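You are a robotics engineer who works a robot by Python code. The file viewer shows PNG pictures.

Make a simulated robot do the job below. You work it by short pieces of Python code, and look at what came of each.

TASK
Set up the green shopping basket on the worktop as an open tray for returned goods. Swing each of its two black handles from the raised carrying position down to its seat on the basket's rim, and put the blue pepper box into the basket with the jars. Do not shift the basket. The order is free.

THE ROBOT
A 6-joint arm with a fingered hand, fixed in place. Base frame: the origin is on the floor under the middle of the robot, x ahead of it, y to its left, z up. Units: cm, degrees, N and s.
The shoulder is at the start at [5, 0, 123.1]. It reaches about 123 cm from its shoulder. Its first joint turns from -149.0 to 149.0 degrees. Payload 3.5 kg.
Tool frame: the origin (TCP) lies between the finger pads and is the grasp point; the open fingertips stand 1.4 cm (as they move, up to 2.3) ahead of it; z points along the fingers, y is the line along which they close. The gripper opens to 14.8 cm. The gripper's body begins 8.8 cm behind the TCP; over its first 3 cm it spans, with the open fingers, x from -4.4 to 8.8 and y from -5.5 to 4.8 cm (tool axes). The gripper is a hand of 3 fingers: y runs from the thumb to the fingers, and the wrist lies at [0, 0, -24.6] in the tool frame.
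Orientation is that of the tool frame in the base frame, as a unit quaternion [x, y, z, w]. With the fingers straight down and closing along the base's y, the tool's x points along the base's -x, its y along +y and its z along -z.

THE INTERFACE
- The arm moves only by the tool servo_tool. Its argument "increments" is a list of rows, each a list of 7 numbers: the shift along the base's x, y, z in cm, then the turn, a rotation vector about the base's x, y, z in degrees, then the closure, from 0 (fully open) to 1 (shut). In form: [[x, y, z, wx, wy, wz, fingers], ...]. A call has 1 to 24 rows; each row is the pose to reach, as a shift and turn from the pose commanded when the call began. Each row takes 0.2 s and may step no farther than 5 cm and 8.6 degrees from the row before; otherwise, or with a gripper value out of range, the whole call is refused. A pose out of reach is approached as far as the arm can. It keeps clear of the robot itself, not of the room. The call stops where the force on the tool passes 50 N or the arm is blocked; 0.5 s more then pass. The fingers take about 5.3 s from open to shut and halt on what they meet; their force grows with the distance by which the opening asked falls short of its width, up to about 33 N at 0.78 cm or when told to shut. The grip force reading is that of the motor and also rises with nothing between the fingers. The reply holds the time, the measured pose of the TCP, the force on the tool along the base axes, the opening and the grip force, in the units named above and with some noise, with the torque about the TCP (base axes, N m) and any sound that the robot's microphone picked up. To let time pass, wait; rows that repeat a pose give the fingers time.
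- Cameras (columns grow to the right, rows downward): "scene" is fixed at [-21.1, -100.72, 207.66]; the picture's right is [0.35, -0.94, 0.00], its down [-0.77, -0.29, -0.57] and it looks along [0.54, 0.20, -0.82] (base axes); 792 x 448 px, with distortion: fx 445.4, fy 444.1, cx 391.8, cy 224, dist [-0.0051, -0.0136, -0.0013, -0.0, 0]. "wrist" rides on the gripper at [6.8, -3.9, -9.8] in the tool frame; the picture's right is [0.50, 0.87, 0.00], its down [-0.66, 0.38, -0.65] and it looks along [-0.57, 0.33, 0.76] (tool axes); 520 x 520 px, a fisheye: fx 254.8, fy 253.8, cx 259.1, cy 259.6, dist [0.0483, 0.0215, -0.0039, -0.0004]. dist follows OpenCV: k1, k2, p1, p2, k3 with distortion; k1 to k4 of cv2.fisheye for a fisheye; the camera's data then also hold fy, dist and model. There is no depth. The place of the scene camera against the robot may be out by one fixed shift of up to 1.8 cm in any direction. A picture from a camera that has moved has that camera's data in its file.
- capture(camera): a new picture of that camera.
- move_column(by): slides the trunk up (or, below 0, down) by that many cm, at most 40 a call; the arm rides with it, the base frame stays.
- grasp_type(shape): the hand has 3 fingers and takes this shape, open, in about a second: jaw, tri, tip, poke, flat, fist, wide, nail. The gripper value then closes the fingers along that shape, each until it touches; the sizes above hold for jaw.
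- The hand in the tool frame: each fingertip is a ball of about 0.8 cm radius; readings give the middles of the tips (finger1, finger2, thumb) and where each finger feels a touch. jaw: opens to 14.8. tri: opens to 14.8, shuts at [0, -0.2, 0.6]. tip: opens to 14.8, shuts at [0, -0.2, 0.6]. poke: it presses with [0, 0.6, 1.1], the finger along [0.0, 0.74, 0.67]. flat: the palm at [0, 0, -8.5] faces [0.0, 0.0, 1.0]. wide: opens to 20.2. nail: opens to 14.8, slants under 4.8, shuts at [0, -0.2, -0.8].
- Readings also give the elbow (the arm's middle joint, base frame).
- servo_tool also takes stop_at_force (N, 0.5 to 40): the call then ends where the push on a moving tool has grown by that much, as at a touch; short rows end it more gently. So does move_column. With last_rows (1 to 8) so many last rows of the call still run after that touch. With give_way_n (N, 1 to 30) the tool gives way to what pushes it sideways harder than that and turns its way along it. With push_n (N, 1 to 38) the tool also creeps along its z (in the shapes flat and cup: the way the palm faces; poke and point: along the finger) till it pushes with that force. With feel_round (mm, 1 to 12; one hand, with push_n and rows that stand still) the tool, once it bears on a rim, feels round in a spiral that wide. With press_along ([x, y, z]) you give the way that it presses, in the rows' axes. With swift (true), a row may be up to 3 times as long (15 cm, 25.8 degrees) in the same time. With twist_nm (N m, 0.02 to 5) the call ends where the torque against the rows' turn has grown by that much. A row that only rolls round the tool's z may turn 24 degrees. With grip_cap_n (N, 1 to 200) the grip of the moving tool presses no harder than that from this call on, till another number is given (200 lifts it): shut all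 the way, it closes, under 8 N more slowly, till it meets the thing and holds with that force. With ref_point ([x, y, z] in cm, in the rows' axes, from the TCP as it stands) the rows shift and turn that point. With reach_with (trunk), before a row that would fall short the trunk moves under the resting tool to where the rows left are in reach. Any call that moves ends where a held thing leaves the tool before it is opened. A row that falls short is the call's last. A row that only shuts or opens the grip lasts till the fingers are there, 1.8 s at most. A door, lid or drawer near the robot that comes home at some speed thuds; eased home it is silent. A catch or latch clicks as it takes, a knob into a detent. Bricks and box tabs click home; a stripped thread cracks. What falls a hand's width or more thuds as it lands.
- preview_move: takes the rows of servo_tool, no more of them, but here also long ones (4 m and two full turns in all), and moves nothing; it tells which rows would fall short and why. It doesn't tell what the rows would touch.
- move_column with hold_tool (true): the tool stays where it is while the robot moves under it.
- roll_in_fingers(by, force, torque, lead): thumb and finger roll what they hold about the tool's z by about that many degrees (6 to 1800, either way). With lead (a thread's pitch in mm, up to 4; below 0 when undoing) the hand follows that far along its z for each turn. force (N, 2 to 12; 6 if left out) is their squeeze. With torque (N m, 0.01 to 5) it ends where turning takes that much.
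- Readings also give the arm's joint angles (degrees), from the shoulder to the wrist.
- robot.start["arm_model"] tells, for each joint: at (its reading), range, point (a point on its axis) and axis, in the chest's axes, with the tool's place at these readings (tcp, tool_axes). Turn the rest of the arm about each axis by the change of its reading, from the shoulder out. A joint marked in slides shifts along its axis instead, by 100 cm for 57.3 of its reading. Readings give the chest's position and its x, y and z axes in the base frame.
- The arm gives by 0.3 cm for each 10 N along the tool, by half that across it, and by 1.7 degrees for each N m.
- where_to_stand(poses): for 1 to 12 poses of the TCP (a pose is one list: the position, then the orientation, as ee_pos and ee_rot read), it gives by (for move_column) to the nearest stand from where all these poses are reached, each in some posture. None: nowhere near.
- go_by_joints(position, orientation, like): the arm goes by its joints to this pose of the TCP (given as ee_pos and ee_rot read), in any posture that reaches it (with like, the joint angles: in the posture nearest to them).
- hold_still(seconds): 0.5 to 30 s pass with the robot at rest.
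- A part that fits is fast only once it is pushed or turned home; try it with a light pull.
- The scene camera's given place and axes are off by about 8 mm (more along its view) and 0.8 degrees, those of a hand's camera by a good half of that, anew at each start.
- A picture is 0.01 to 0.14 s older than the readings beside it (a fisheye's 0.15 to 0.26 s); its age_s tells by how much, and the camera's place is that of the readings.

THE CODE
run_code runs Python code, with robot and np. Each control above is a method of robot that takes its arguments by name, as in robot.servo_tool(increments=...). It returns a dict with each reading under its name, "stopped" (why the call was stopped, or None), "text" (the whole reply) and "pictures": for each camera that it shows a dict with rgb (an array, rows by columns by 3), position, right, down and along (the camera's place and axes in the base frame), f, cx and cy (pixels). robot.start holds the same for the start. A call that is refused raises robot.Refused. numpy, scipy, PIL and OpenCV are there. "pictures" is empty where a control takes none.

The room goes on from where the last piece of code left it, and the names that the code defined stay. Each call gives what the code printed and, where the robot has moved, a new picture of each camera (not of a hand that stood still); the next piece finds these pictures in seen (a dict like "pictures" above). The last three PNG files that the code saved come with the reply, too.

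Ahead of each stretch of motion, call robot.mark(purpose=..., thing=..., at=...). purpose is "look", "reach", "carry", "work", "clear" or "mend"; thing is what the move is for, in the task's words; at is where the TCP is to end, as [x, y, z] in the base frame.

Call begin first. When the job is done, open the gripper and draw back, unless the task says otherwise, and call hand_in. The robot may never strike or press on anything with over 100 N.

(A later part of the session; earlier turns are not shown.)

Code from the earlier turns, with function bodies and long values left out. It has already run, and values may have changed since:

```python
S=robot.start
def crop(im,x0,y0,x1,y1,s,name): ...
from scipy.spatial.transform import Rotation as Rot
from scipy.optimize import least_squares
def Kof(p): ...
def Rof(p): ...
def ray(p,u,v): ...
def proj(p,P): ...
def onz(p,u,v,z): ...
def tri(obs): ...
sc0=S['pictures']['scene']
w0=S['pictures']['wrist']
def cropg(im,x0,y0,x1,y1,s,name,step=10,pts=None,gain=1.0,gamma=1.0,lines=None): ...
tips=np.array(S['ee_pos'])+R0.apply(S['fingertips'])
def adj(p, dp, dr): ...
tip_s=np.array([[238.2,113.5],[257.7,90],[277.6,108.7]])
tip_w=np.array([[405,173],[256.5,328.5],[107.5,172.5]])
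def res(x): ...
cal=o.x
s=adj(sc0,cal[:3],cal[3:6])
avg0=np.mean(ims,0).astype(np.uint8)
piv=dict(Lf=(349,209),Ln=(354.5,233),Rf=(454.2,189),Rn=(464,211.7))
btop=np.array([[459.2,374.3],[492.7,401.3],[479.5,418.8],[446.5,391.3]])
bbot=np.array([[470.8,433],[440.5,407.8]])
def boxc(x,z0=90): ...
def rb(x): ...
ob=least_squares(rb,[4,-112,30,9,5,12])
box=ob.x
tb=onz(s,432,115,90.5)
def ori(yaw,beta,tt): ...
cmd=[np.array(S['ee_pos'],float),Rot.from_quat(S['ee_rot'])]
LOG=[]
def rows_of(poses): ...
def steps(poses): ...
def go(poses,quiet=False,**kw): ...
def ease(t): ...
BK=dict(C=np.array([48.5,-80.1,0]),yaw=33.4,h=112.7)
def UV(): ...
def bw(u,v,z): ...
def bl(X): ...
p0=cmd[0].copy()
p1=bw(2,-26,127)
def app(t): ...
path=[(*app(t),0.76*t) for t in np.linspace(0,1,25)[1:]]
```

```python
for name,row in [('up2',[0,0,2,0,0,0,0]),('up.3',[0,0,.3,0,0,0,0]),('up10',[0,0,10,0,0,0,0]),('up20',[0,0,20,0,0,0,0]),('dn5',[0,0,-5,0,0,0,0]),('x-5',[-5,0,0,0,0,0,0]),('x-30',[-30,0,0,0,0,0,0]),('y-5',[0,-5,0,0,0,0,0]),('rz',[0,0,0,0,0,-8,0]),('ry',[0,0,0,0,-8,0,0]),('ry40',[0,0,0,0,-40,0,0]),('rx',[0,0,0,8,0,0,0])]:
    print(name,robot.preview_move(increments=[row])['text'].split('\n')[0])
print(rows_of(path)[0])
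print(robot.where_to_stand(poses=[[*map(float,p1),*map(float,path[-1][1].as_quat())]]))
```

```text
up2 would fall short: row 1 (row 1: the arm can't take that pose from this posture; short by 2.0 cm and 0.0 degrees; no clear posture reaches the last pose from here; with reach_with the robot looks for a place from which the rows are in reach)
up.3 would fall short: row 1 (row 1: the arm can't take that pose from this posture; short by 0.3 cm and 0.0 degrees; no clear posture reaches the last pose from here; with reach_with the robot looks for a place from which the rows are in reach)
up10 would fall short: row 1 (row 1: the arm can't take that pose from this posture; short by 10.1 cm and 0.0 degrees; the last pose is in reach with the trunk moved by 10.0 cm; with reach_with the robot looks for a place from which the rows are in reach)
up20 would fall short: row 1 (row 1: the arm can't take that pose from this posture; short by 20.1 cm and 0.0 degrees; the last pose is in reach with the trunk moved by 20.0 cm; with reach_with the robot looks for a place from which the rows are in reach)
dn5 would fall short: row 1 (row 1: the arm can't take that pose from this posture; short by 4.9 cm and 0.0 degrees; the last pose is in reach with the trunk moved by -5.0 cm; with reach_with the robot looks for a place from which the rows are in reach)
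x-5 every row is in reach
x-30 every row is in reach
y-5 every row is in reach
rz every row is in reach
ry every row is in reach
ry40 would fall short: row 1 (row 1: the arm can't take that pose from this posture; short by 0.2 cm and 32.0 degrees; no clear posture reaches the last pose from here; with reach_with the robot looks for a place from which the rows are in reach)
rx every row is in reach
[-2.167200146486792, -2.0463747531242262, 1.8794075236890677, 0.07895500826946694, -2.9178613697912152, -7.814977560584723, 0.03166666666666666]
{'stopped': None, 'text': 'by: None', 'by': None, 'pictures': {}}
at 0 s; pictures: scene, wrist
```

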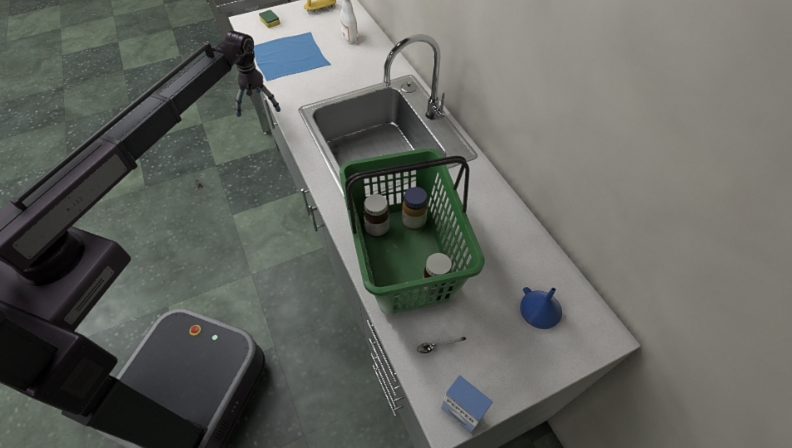

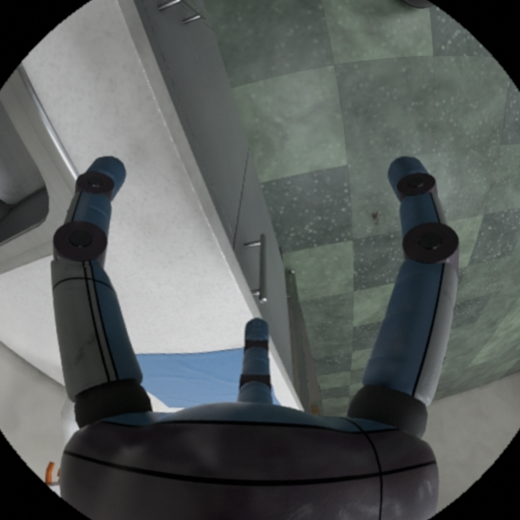

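```python
LT=24.57
def ik(p,R):
    M=R.as_matrix(); z=M[:,2]; W=np.array(p)-LT*z; a=np.arctan2(W[1],W[0]-5); rad=np.hypot(W[1],W[0]-5)
    f=np.array([np.cos(a),np.sin(a),0]); l=np.array([-np.sin(a),np.cos(a),0])
    j6=-np.arccos(z@f); j5=np.arctan2(z@l,-z[2])
    rt=Rot.from_rotvec(f*j5).apply(-l); up=np.cross(rt,z); th=-M[:,1]
    j7=(np.degrees(np.arctan2(th@rt,th@up))%360)-180
    return np.array([-np.degrees(a),rad,W[2],np.degrees(j5),np.degrees(j6),j7])
print(ik(*cmd))
def Zw(): return (cmd[0]-LT*cmd[1].as_matrix()[:,2])[2]
def pose_at(p,yaw,tt,zw=None):
    zw=Zw() if zw is None else zw
    return np.array(p,float),ori(yaw,np.degrees(np.arcsin(np.clip((zw-p[2])/LT,-1,1))),tt)
def col(by,**kw):
    r=robot.move_column(by=by,**kw); LOG.append(r); print(r['text'])
    if r['stopped']: cmd[0]=np.array(r['ee_pos'],float)
    else: cmd[0]=cmd[0]+[0,0,by]
    return r
p1=bw(1.9,-25,123.6)
for u,z,tt in [(1.9,123.6,221),(12,120.5,165),(15,114.5,120),(-1.9,123.6,139),(-15,114.5,240)]:
    print(ik(*pose_at(bw(u,-15,z),-56.6,tt,131)),ik(*pose_at(bw(u,-22,z),-56.6,tt,131)))
print(ik(*pose_at(p1,-56.6,221,131)))
```

```text
[  5.64  83.27 123.02   0.   -90.   -95.64]
[ 63.    52.72 131.    19.44 -18.63  20.57] [ 63.98  45.77 131.    22.13 -18.97  17.73]
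[ 52.1   53.77 131.    -9.43 -25.67  -4.56] [ 51.42  46.79 131.   -10.81 -25.79  -3.03]
[ 49.45  58.06 131.    -7.81 -42.68 -49.43] [ 48.48  51.12 131.    -8.86 -42.82 -48.  ]
[ 67.07  53.27 131.    29.9  -20.33 -72.52] [ 68.64  46.41 131.    33.43 -21.16 -76.3 ]
[ 78.17  61.95 131.    22.08 -46.44  29.51] [ 80.83  55.5  131.    24.36 -47.49  26.17]
[ 64.49  42.79 131.    23.5  -19.17  16.28]
at 0 s; pictures: none, as the robot has not moved
```

```python
p1,R1=pose_at(bw(1.9,-22.5,123.6),-56.6,221,131.02)
robot.mark(purpose='reach',thing='far black handle of the basket',at=[float(a) for a in bw(1.9,-15,123.6)])
col(8)
W0=cmd[0]-LT*cmd[1].as_matrix()[:,2]; W1=p1-LT*R1.as_matrix()[:,2]; b1=np.degrees(np.arcsin((131.02-123.6)/LT))
def app(t):
    R=ori(-56.6*t,90+(b1-90)*t,90+131*t); W=W0+(W1-W0)*t
    d=W[:2]-[5,0]; r=np.linalg.norm(d); W[:2]=[5,0]+d*max(r,45.2)/r
    return W+LT*R.as_matrix()[:,2],R
path=[(*app(t),0.76*t) for t in np.linspace(0,1,27)[1:]]
print(steps(path))
for p,R,c in path[1::2]: print(bl(p),ik(p,R))
print(robot.preview_move(increments=rows_of(path[2:]))['text'])
```

```text
time_s: 1.6
ee_pos: [87.95, -8.2, 106.61]
ee_rot: [0.0, 1.0, 0.0, 0.0]
ft_force: [0.2, -0.1, -0.5]
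torque: [0.02, 0.0, 0.03]
gripper_width: 14.79
gripper_force: 0.1
shape: jaw
fingertips: [[7.08, 4.14, 0.64], [-7.06, 4.1, 0.55], [0.04, -8.27, 0.55]]
joint angles: [5.7, 0.0, 9.7, 12.8, 0.0, -90.0, -95.7]
elbow: [78.3, -7.16, 131.12]
trunk travel left (down, up): [-82.6, 14.4]
chest position: [-0.01, 0.04, 131.05]
chest axes: [[1.0, 0.0, -0.0001], [0.0, 1.0, -0.0001], [0.0001, 0.0001, 1.0]]
(np.float64(3.7640539309217136), np.float64(7.733720787305073))
[ 68.92 -37.49 106.57] [  7.8   78.75 131.02   0.34 -84.44 -83.38]
[ 65.13 -36.35 106.91] [ 10.22  74.35 131.02   0.3  -78.86 -71.38]
[ 61.04 -34.99 107.49] [ 12.93  70.1  131.02  -0.04 -73.29 -59.64]
[ 56.63 -33.47 108.28] [ 15.99  66.02 131.02  -0.58 -67.72 -48.16]
[ 51.88 -31.85 109.3 ] [ 19.45  62.16 131.02  -1.23 -62.17 -36.99]
[ 46.76 -30.19 110.51] [ 23.34  58.55 131.02  -1.84 -56.62 -26.2 ]
[ 41.27 -28.55 111.92] [ 27.72  55.25 131.02  -2.23 -51.06 -15.91]
[ 35.43 -27.01 113.52] [ 32.62  52.31 131.02  -2.17 -45.47  -6.28]
[ 29.26 -25.6  115.27] [ 38.06  49.8  131.02  -1.34 -39.87   2.44]
[ 22.77 -24.41 117.18] [ 44.02  47.78 131.02   0.71 -34.29   9.91]
[ 16.02 -23.46 119.21] [ 50.43  46.32 131.02   4.62 -28.82  15.57]
[  9.04 -22.82 121.36] [ 57.17  45.48 131.02  11.35 -23.64  18.57]
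[  1.9 -22.5 123.6] [ 64.06  45.28 131.02  22.28 -19.05  17.56]
would fall short: row 23 (row 23: joint 2 at its end (1 is at the shoulder); short by 3.7 cm and 345.0 degrees; another posture of the arm reaches the last pose; with reach_with the robot looks for a place from which the rows are in reach)
fingertips at the last pose, as now bent (base frame): [[41.6, -61.3, 130.9], [31.1, -64.8, 122.0], [41.6, -56.3, 117.6]]
at 2 s; pictures: scene, wrist
```

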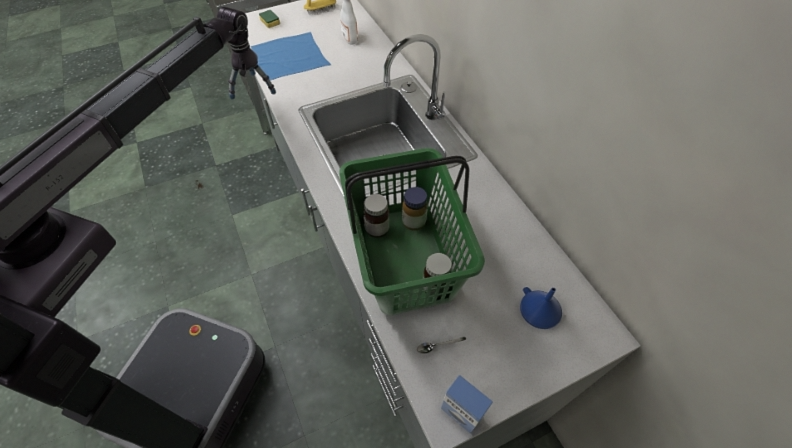

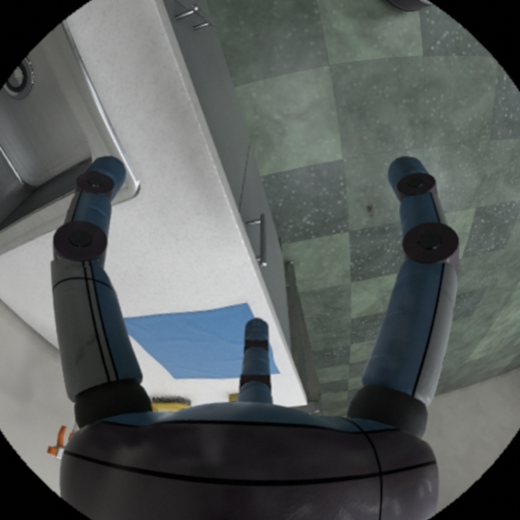

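```python
PIC=[]
def snap(n=4):
    d={}
    for c in('scene','wrist'):
        ps=[robot.capture(camera=c)['pictures'][c] for i in range(n)]
        q=dict(ps[-1]); q['rgb']=np.mean([p['rgb'] for p in ps],0).astype(np.uint8)
        for k in('position','right','down','along'): q[k]=np.mean([p[k] for p in ps],0)
        d[c]=q
    d['r']=LOG[-1]; PIC.append(d); print('PIC',len(PIC)-1); return d
snap()
go(path[:18]); d=snap()
cropg(d['wrist']['rgb'],0,0,520,520,2,'a.png',step=20,gamma=0.8)
```

```text
PIC 0
time_s: 5.8
ee_pos: [58.95, -42.64, 115.28]
ee_rot: [0.822, 0.382, 0.184, 0.38]
ft_force: [0.4, -0.2, 0.4]
torque: [-0.01, -0.04, 0.01]
gripper_width: 6.88
gripper_force: 0.1
shape: jaw
fingertips: [[3.73, 2.08, 0.64], [-3.68, 2.09, 0.62], [0.03, -4.29, 0.62]]
joint angles: [38.0, 0.0, 0.3, 3.1, -1.4, -40.1, 2.8]
elbow: [36.48, -24.47, 130.74]
joints allow a turn about the tool's z of: [170.0, -170.0]
trunk travel left (down, up): [-82.6, 14.4]
chest position: [0.0, 0.01, 131.21]
chest axes: [[1.0, 0.0, 0.0001], [0.0, 1.0, 0.0], [-0.0001, 0.0, 1.0]]
err [ 0.12 -0.02  0.01] 0.32 stopped None
PIC 1
at 6 s; pictures: scene, wrist, a.png
```

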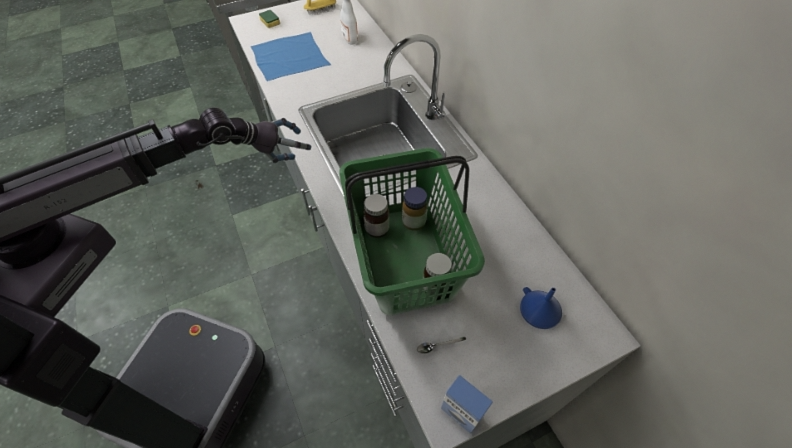

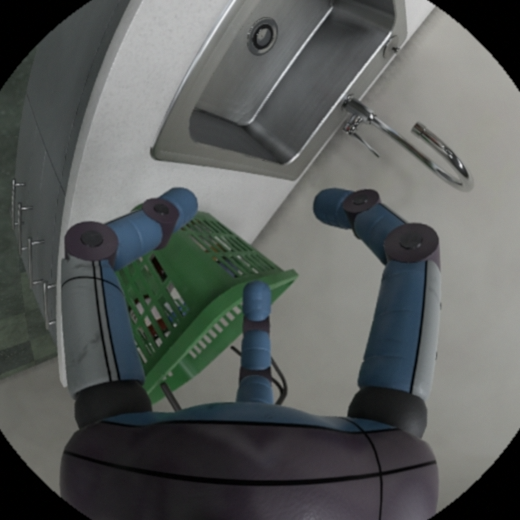

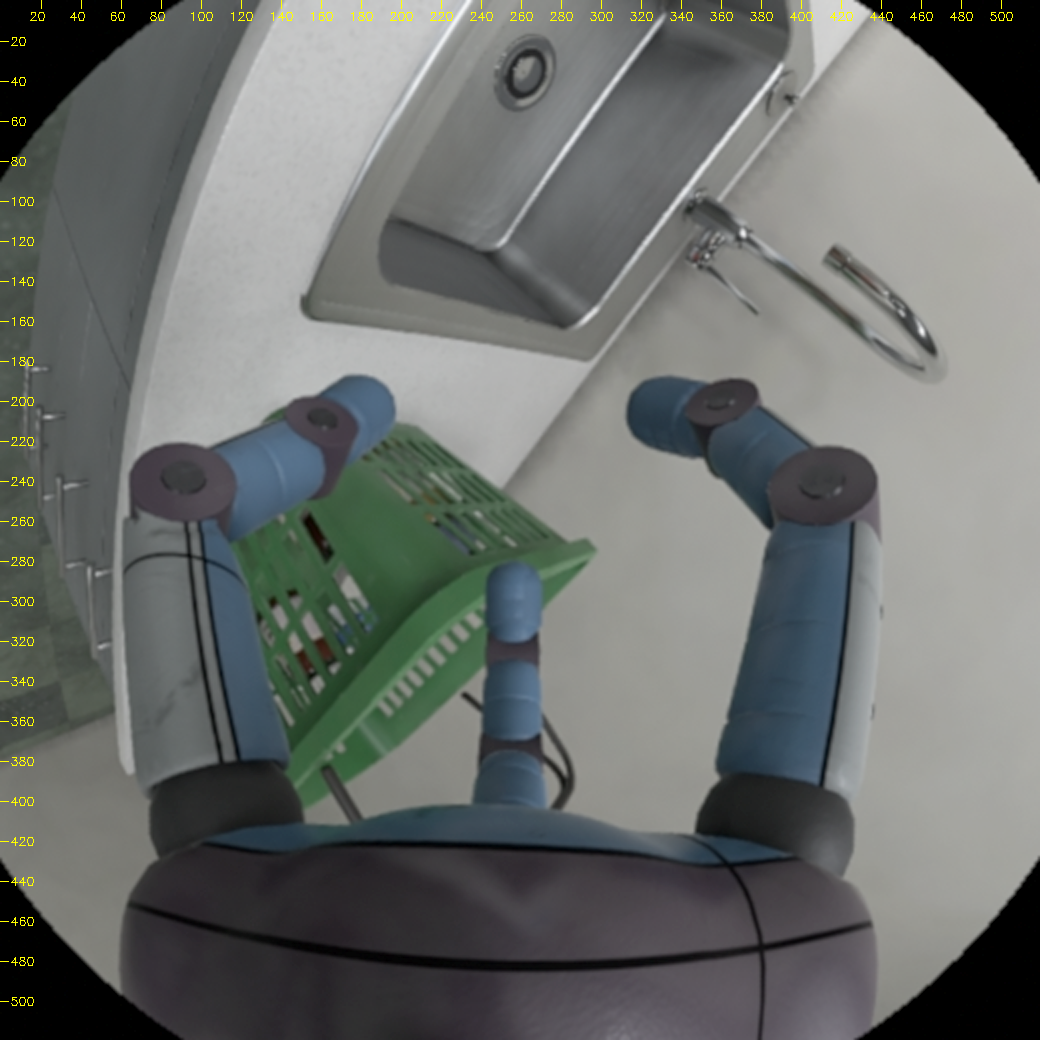

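```python
def WC(i): return adj(PIC[i]['wrist'],cal[6:9],cal[9:12])
w=WC(1)
for k,uv in [('Lf',(163,383)),('Rf',(231,346))]:
    X,e=tri([(s,*piv[k]),(w,*uv)]); print(k,X,bl(X),e)
print(tri([(s,477,155),(w,295,179)]))
cropg(w['rgb'],120,250,310,420,6,'a.png',gamma=0.8)
def tipsw(r): return np.array(r['ee_pos'])+Rot.from_quat(r['ee_rot']).apply(r['fingertips'])
cropg(PIC[1]['scene']['rgb'],250,105,330,175,12,'b.png',pts=proj(s,tipsw(PIC[1]['r'])),gamma=0.7)
print(proj(s,tipsw(PIC[1]['r'])))
```

```text
Lf [ 42.66 -66.1  114.33] [  2.83 -14.9  114.33] [0.06, 0.06]
Rf [ 53.91 -90.54 116.24] [ -1.23  11.7  116.24] [2.41, 2.41]
(array([ 96.63, -91.19,  90.95]), [0.12, 0.12])
[[296.96 130.79]
 [307.19 146.37]
 [291.91 155.24]]
at 6 s; pictures: a.png, b.png
```

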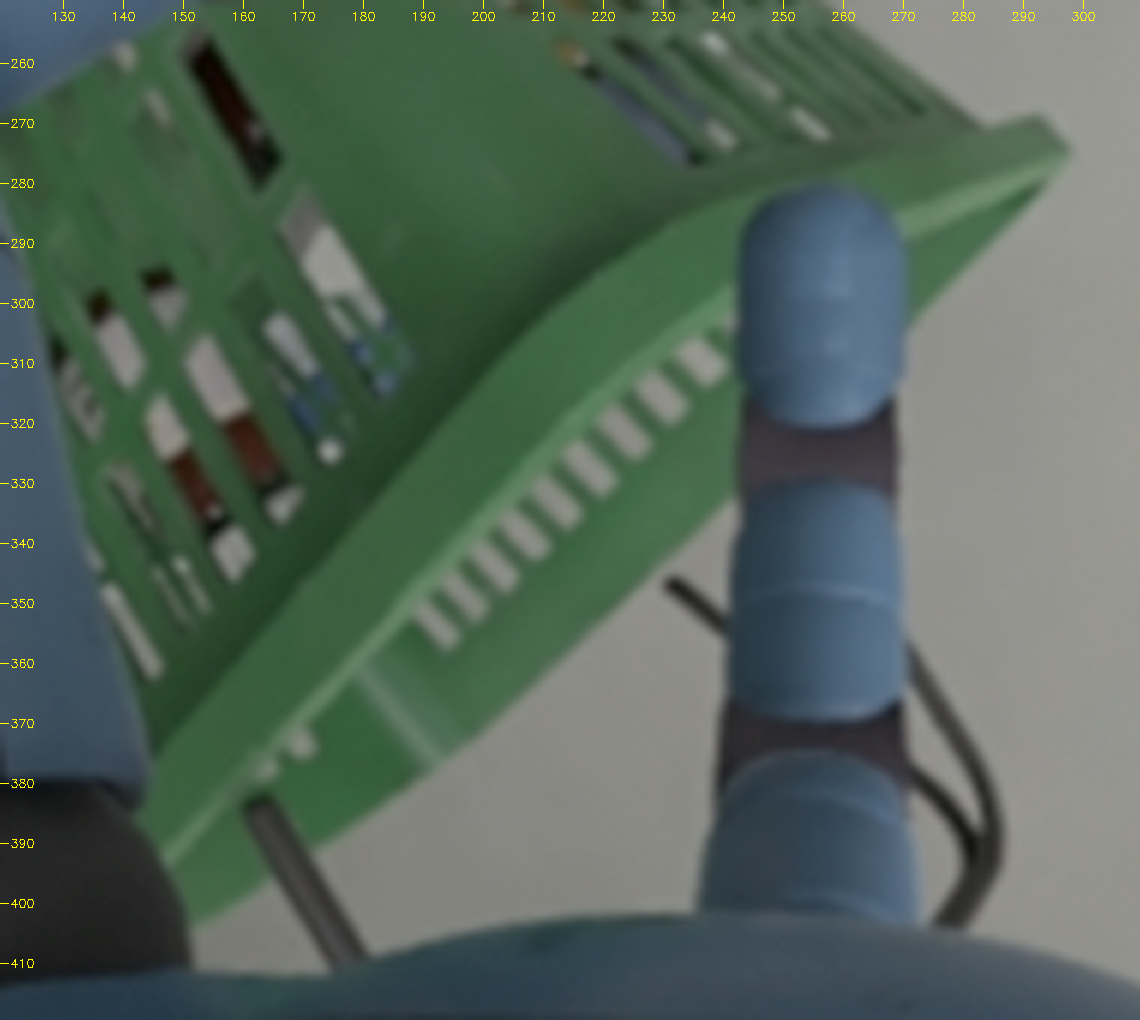

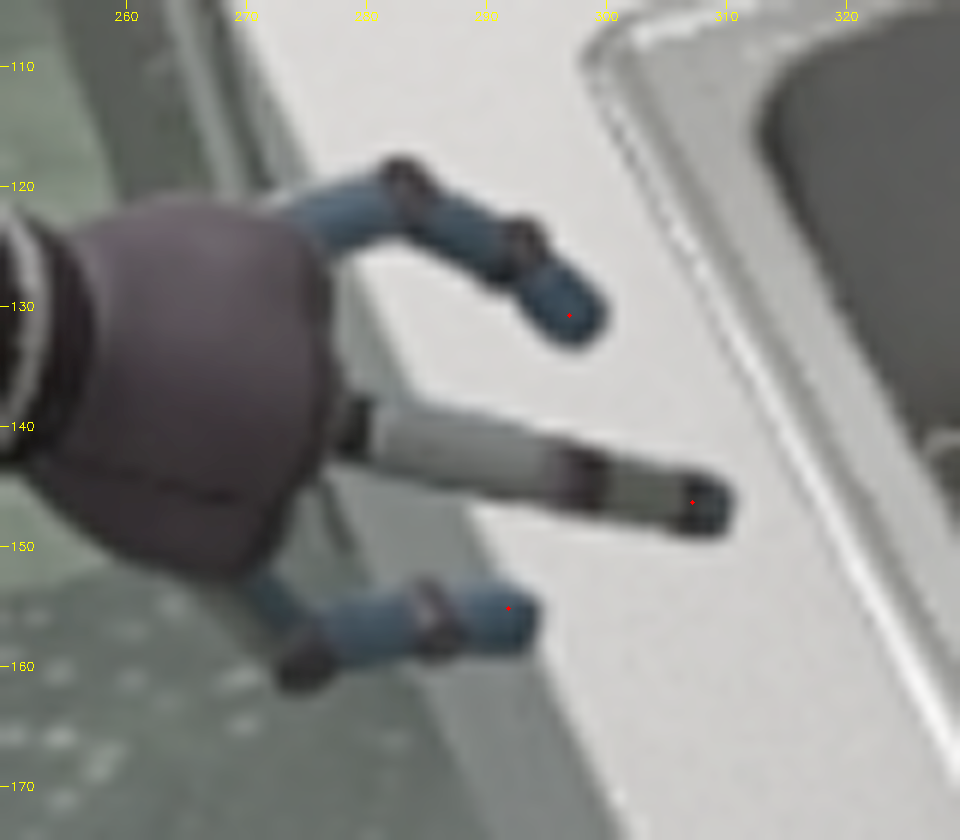

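```python
print(tri([(s,*piv['Rn']),(w,231,346)]))
BK.update(C=np.array([47.35,-80.42,0]),h=114.3)
p1,R1=pose_at(bw(2.2,-22.3,123.6),-56.6,221,131.02); print(ik(p1,R1))
dlt=p1-path[-1][0]
rest=[(p+dlt*(i+1)/8,R,c) for i,(p,R,c) in enumerate(path[18:])]
print(steps(rest)); t=robot.preview_move(increments=rows_of(rest))['text']; print(t)
if 'every row' in t:
    go(rest); d=snap()
    cropg(d['wrist']['rgb'],0,0,520,520,2,'a.png',step=20,gamma=0.8)
    cropg(d['scene']['rgb'],290,150,390,250,10,'b.png',pts=proj(s,tipsw(d['r'])),gamma=0.7)
```

```text
(array([ 51.87, -94.84, 114.42]), [0.07, 0.07])
[ 65.14  45.23 131.02  25.11 -19.48  14.57]
(np.float64(3.8632850430170103), np.float64(7.178023985123635))
every row is in reach
fingertips at the last pose, as now bent (base frame): [[39.2, -61.3, 127.3], [33.7, -63.2, 122.7], [39.1, -58.7, 120.4]]
time_s: 8.0
ee_pos: [37.05, -60.68, 123.75]
ee_rot: [0.806, -0.055, 0.358, 0.469]
ft_force: [-0.5, 0.3, 0.0]
torque: [0.04, -0.02, 0.02]
gripper_width: 3.45
gripper_force: 0.1
shape: jaw
fingertips: [[1.76, 1.02, 0.41], [-1.79, 0.96, 0.41], [0.03, -2.32, 0.49]]
joint angles: [65.1, 0.0, 0.1, 0.7, 24.8, -19.6, 15.1]
elbow: [19.96, -32.03, 131.1]
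joints allow a turn about the tool's z of: [160.0, -190.0]
trunk travel left (down, up): [-82.6, 14.4]
chest position: [0.02, 0.01, 131.22]
chest axes: [[1.0, 0.0, -0.0001], [0.0, 1.0, 0.0], [0.0001, 0.0, 1.0]]
err [ 0.14 -0.09  0.15] 0.28 stopped None
PIC 2
at 8 s; pictures: scene, wrist, a.png, b.png
```

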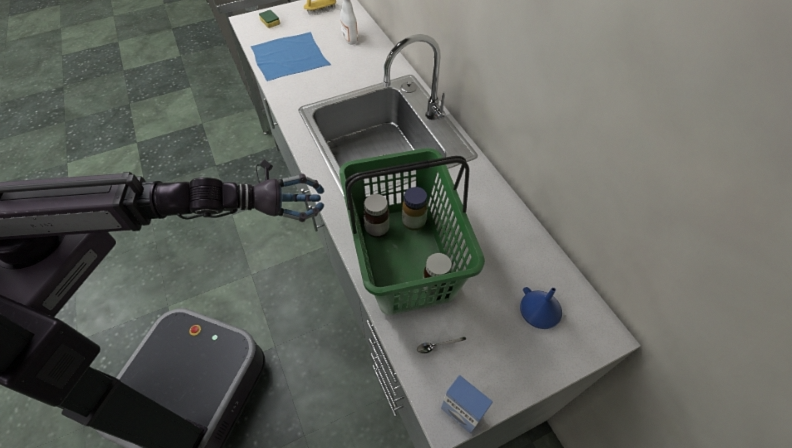

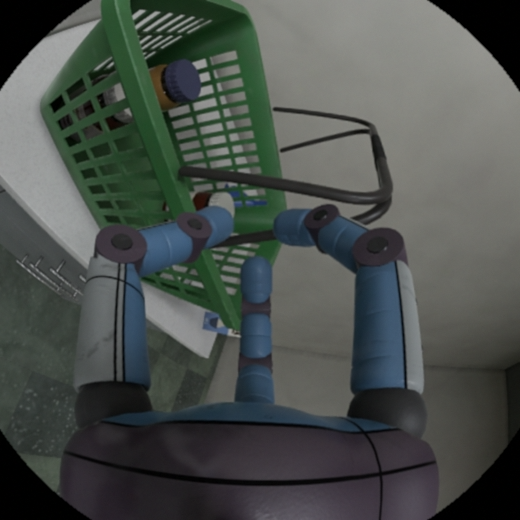

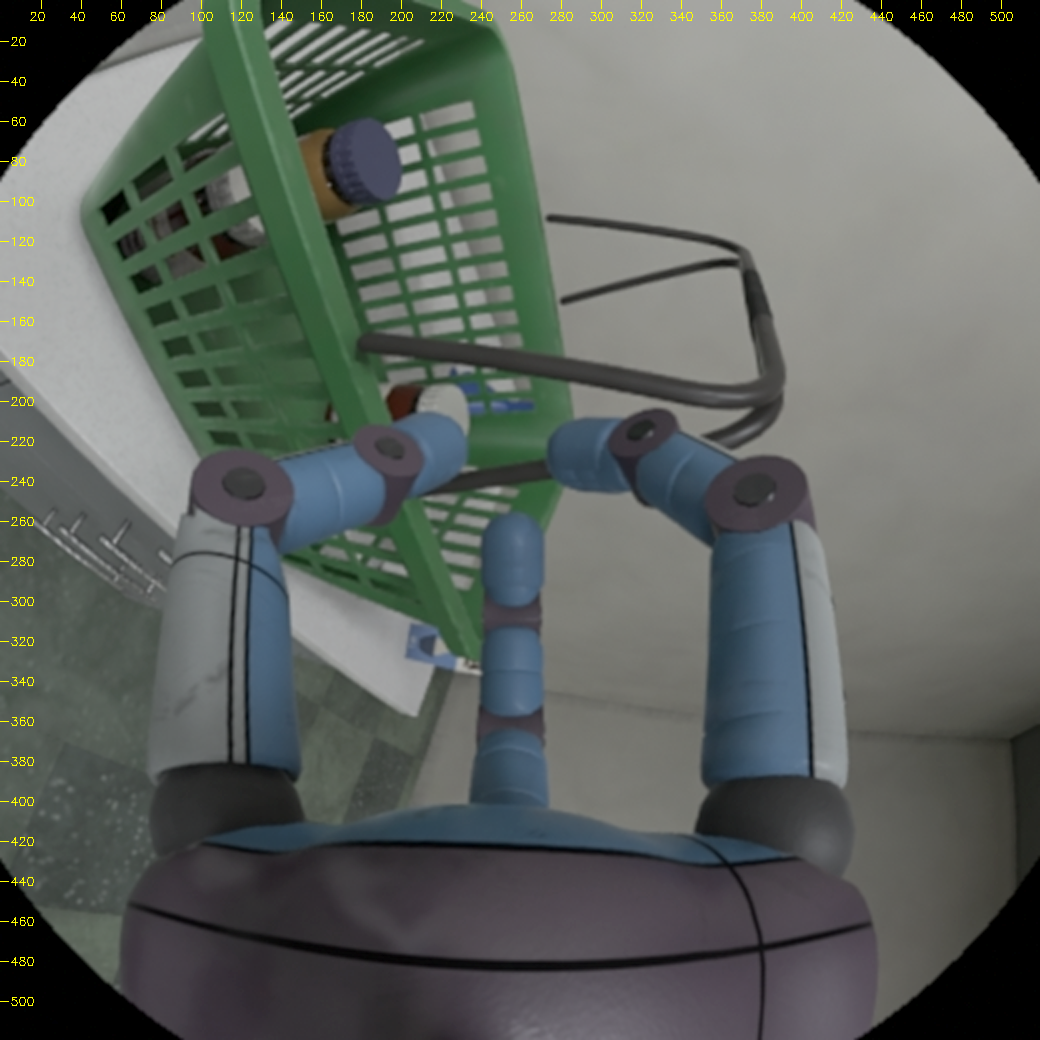

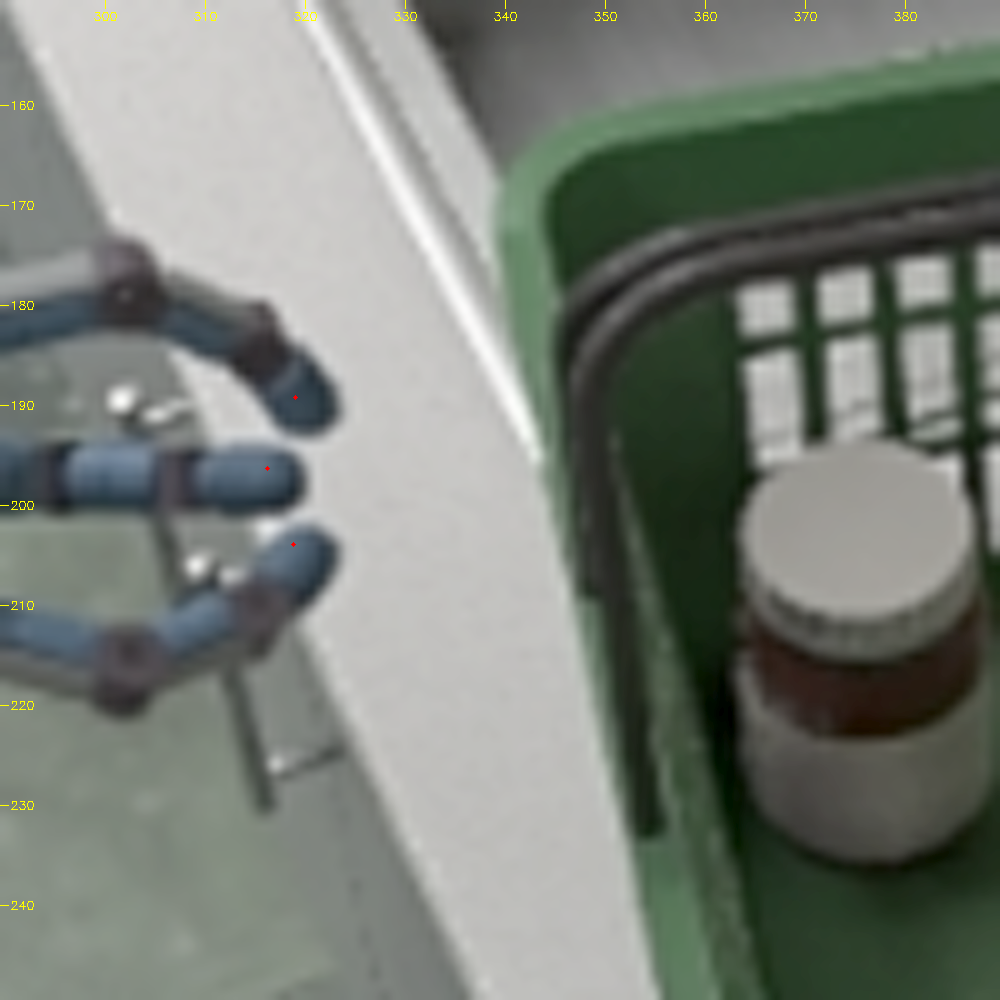

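```python
w=WC(2)
cropg(w['rgb'],160,90,400,260,5,'a.png',gamma=0.7)
cropg(w['rgb'],180,290,260,370,12,'b.png',gamma=0.7)
cropg(PIC[0]['wrist']['rgb'],100,150,330,420,4,'c.png',gamma=0.9)
```

```text
at 8 s; pictures: a.png, b.png, c.png
```

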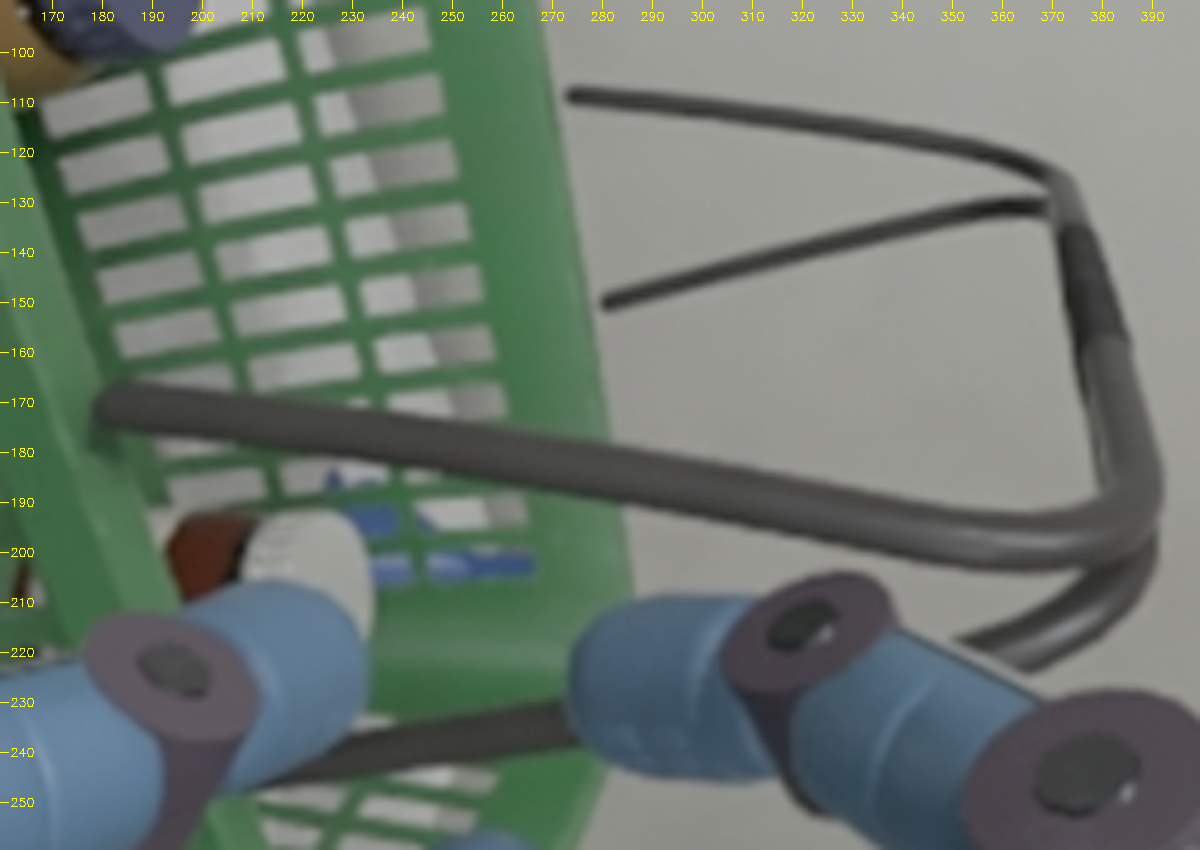

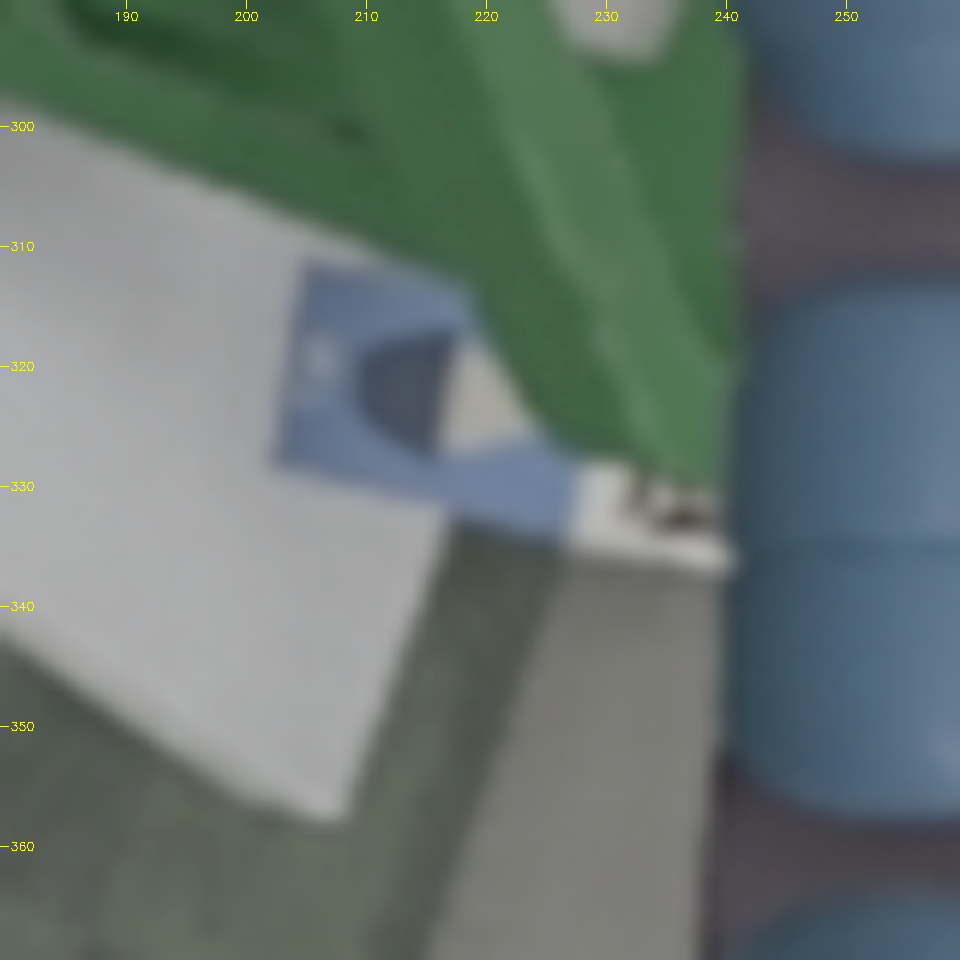

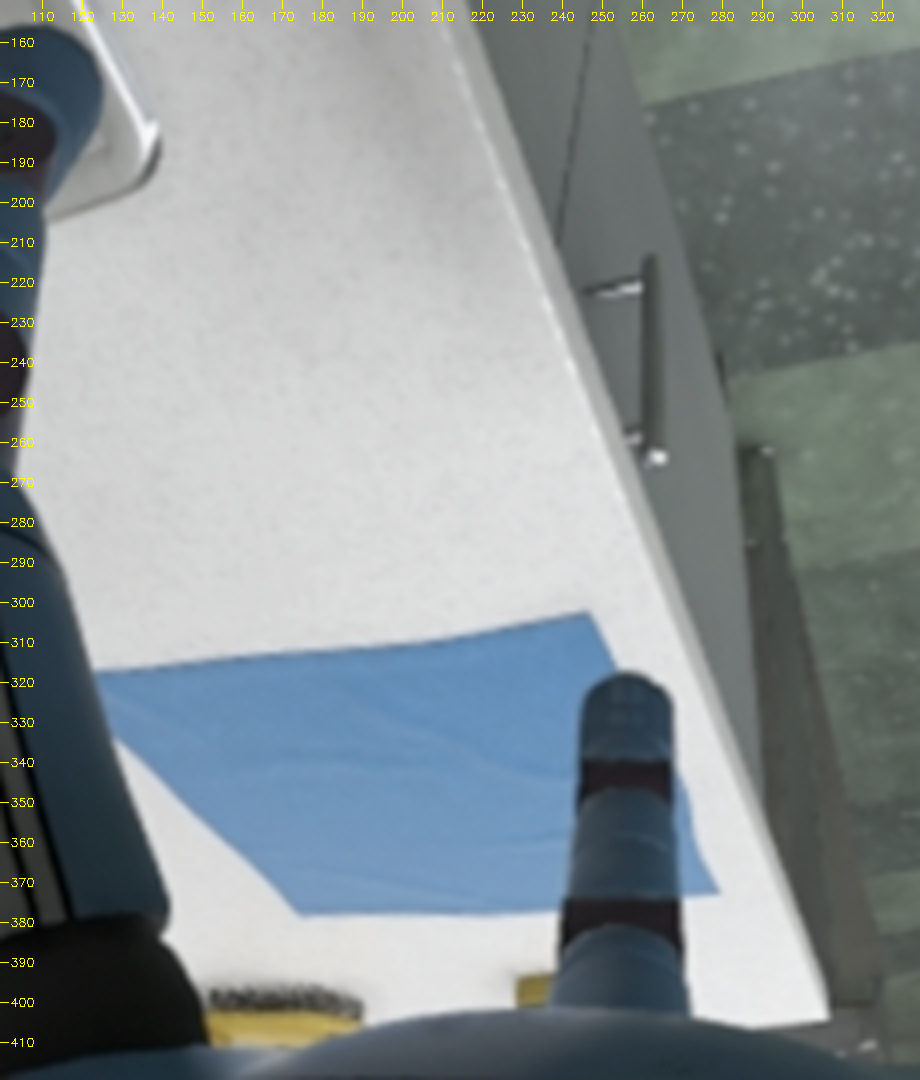

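```python
def camof(k,x): 
    if k=='s': return adj(sc0,x[:3],x[3:6])
    return adj(w0 if k=='w0' else PIC[k]['wrist'],x[6:9],x[9:12])
known=[('s',tips,tip_s,0.6),('w0',tips,tip_w,3),
 ('s',tipsw(PIC[1]['r']),[[297.3,130.8],[307.8,146.7],[291.8,156]],0.6),
 ('s',tipsw(PIC[2]['r']),[[320.2,189.9],[320.2,205.2],[316.8,197.5]],0.5),
 (2,tipsw(PIC[2]['r']),[[291,227],[255.5,271],[215,224]],2.5),(1,tipsw(PIC[1]['r']),[[331,206],[256.5,294],[179,205]],2.5)]
feats=[[('s',199,184),('w0',374,216),(0,370,211)],[('s',264.3,98.5),('w0',262.5,299),(0,263.7,263.7)],[('s',273,128),('w0',262,234),(0,261.7,213.5)],
 [('s',267,80.5),(0,246.5,302.3)],[('s',310.3,31.5),(0,174,378.3)],[('s',228,16.5),(0,307,404)],[('s',477,155),(1,295,179)],
 [('s',470.8,433),(2,202,328.3)],[('s',440.5,407.8),(2,204.7,311.3)],[('s',415.5,195),(2,187.5,79)]]
pobs=[('s',1,-1,349,208.2),('s',-1,-1,354.4,232.2),('s',1,1,454.4,188.3),('s',-1,1,464,211),(1,1,-1,162.3,383.3),(1,-1,1,231,346.3),(2,1,-1,181.5,170.7),(2,1,1,273.3,108.5),(2,-1,1,280,150.2)]
legobs=[(2,1,-1,250,178.3),(2,1,-1,300,187.8),(2,1,-1,340,195),(2,-1,-1,230,240.7),(2,-1,-1,270,234.5),(2,1,1,320,113.3),(2,1,1,345,117.8),(2,-1,1,320,139.3),(2,-1,1,345,133.3),('s',1,1,461,170),('s',-1,1,466.5,178)]
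def pivot(b,su,sv):
    a=np.radians(b[3]);U=np.array([np.cos(a),np.sin(a),0]);V=np.array([np.sin(a),-np.cos(a),0])
    th=np.radians(b[6] if su>0 else b[7])
    return b[:3]+su*b[4]*U+sv*b[5]*V, su*np.cos(th)*U+[0,0,np.sin(th)]
def res(x):
    r=[x[:3]/0.9,x[3:6]/0.5,x[6:9]/0.35,x[9:12]/0.3]; b=x[12:]
    for k,P,uv,sg in known: r.append((proj(camof(k,x),P)-uv).ravel()/sg)
    for f in feats:
        ob=[(camof(k,x),u,v) for k,u,v in f]; X,_=tri(ob)
        for c,u,v in ob: r.append((proj(c,X)[0]-[u,v])/1.0)
    for k,su,sv,u,v in pobs: r.append((proj(camof(k,x),pivot(b,su,sv)[0])[0]-[u,v])/0.7)
    for k,su,sv,u,v in legobs:
        P,D=pivot(b,su,sv); c=camof(k,x); o_,d=ray(c,u,v); n=np.cross(D,d); n/=np.linalg.norm(n)
        r.append([(P-o_)@n/np.linalg.norm(P+8*D-o_)*c['f']/0.7])
    return np.concatenate(r)
o=least_squares(res,np.r_[cal,47.35,-80.4,114.3,33.4,4,14.6,101,101]); print(o.x); print(np.abs(o.fun).max(),o.fun.std())
print(np.sqrt(np.diag(np.linalg.inv(o.jac.T@o.jac))))
cal=o.x[:12]; bp=o.x[12:]; s=camof('s',cal)
BK.update(C=np.array([bp[0],bp[1],0]),yaw=bp[3],h=bp[2])
for f in feats: X,e=tri([(camof(k,cal),u,v) for k,u,v in f]); print(X,bl(X),e)
w=WC(2); U,V=UV()
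def onv(c,u_,v_,vv):
    o_,d=ray(c,u_,v_); t=(vv-(o_-BK['C'])@V)/(d@V); return o_+t*d
def onu(c,u_,v_,uu):
    o_,d=ray(c,u_,v_); t=(uu-(o_-BK['C'])@U)/(d@U); return o_+t*d
print('rim far side top',bl(onv(w,276,140,15)),bl(onv(w,268,95,15)),'bar',bl(onu(w,384,170,0.6)),bl(onu(s,405,166.3,0)))
for z in (113.4,113.7): print('near rim edges',bl(onz(w,180,162,z)),bl(onz(w,168,163,z)))
print('leg dia',np.linalg.norm(onv(w,299,182.5,-bp[5])-onv(w,297.3,193,-bp[5])))
print('tips',bl(tipsw(PIC[2]['r'])))
```

```text
[  0.33  -0.74   0.85   0.35   0.18   0.58   0.31   0.1   -0.45  -0.14
  -0.34  -0.47  47.14 -80.05 114.78  32.78   3.96  14.43 102.24 101.69]
6.910071234484292 1.3464777662840128
[0.23 0.24 0.63 0.13 0.12 0.14 0.06 0.07 0.1  0.17 0.13 0.14 0.1  0.15
 0.08 0.23 0.05 0.09 0.33 0.66]
[107.46  72.72  -1.7 ] [133.41 -95.79  -1.7 ] [0.22, 0.61, 0.74]
[106.21   3.31  83.46] [ 94.79 -38.11  83.46] [0.11, 0.16, 0.08]
[105.97   2.95  66.98] [ 94.4  -37.94  66.98] [0.12, 0.14, 0.13]
[109.67   2.13  90.27] [ 97.06 -35.24  90.27] [0.07, 0.07]
[147.53   0.31  91.18] [127.9  -13.22  91.18] [0.02, 0.02]
[146.13  43.53  91.07] [150.13 -50.31  91.07] [0.03, 0.03]
[ 96.06 -90.82  91.19] [35.3  35.54 91.19] [0.18, 0.18]
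[   5.63 -110.76   86.  ] [-51.53   3.35  86.  ] [1.44, 1.44]
[  10.99 -103.85   89.94] [-43.28   0.44  89.94] [2.16, 2.16]
[ 60.6  -78.67 104.79] [ 12.06   6.12 104.79] [0.0, 0.0]
rim far side top [ -2.14  15.   114.11] [  6.34  15.   114.11] bar [  0.6   -7.86 131.16] [  0.    -0.64 131.62]
near rim edges [  4.16 -12.56 113.4 ] [  4.73 -14.16 113.4 ]
near rim edges [  4.27 -12.93 113.7 ] [  4.83 -14.5  113.7 ]
leg dia 0.8847169462288937
tips [[  2.66 -20.78 125.46]
 [  0.02 -21.48 123.19]
 [  3.55 -21.83 121.96]]
at 8 s; pictures: none, as the robot has not moved
```

```python
feats[7]=[('s',440.5,407.8),(2,202,328.3)]; del feats[8]
o=least_squares(res,o.x); print(o.x); print(np.abs(o.fun).max(),o.fun.std())
cal=o.x[:12]; bp=o.x[12:]; s=camof('s',cal)
BK.update(C=np.array([bp[0],bp[1],0]),yaw=bp[3],h=bp[2])
for f in feats: X,e=tri([(camof(k,cal),u,v) for k,u,v in f]); print(X,bl(X),e)
w=WC(2); U,V=UV()
print('rim far side top',bl(onv(w,276,140,15)),bl(onv(w,268,95,15)),'bar',bl(onu(w,384,170,0.6)),bl(onu(s,405,166.3,0)))
for z in (113.6,113.9): print('near rim edges',bl(onz(w,180,162,z)),bl(onz(w,168,163,z)), 'scene outer L',bl(onz(s,344,196,z)),bl(onz(s,361,270,z)),'inner R',bl(onz(s,454,196,z)))
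print('lip bottom',bl(onv(w,161,186,-15)))
print('tips',bl(tipsw(PIC[2]['r'])))
print(onz(w,204.7,311.3,90.5),onz(w,202,328.3,90.5))
```

```text
[  0.41  -0.94   0.3    0.2    0.17   0.72   0.29   0.11  -0.39  -0.03
  -0.31  -0.46  47.2  -80.16 114.72  32.82   3.97  14.49 102.24 101.76]
1.5317164386134854 0.5104472985517193
[107.25  72.71  -1.82] [133.32 -95.93  -1.82] [0.14, 0.64, 0.7]
[106.18   3.28  83.41] [ 94.79 -38.16  83.41] [0.1, 0.15, 0.09]
[105.93   2.95  66.88] [ 94.4  -38.01  66.88] [0.12, 0.15, 0.13]
[109.78   2.18  90.11] [ 97.22 -35.28  90.11] [0.1, 0.1]
[147.94   0.39  90.83] [128.32 -13.1   90.83] [0.04, 0.04]
[146.64  43.89  90.69] [150.8  -50.36  90.69] [0.1, 0.1]
[ 96.25 -91.03  90.93] [35.33 35.71 90.93] [0.07, 0.07]
[   8.59 -102.83   90.67] [-44.74  -1.88  90.67] [0.02, 0.02]
[ 60.65 -78.76 104.68] [ 12.06   6.12 104.68] [0.07, 0.07]
rim far side top [ -2.1   15.   114.09] [  6.39  15.   114.09] bar [  0.6   -7.9  131.15] [  0.    -0.67 131.61]
near rim edges [  4.26 -12.91 113.6 ] [  4.83 -14.49 113.6 ] scene outer L [  9.22 -15.06 113.6 ] [-14.42 -14.87 113.6 ] inner R [  2.37  13.97 113.6 ]
near rim edges [  4.37 -13.28 113.9 ] [  4.93 -14.83 113.9 ] scene outer L [  8.98 -15.08 113.9 ] [-14.58 -14.89 113.9 ] inner R [  2.15  13.86 113.9 ]
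lip bottom [  2.97 -15.   112.29]
tips [[  2.69 -20.9  125.46]
 [  0.05 -21.6  123.19]
 [  3.58 -21.95 121.96]]
[  12.97 -104.91   90.5 ] [   8.47 -103.09   90.5 ]
at 8 s; pictures: none, as the robot has not moved
```

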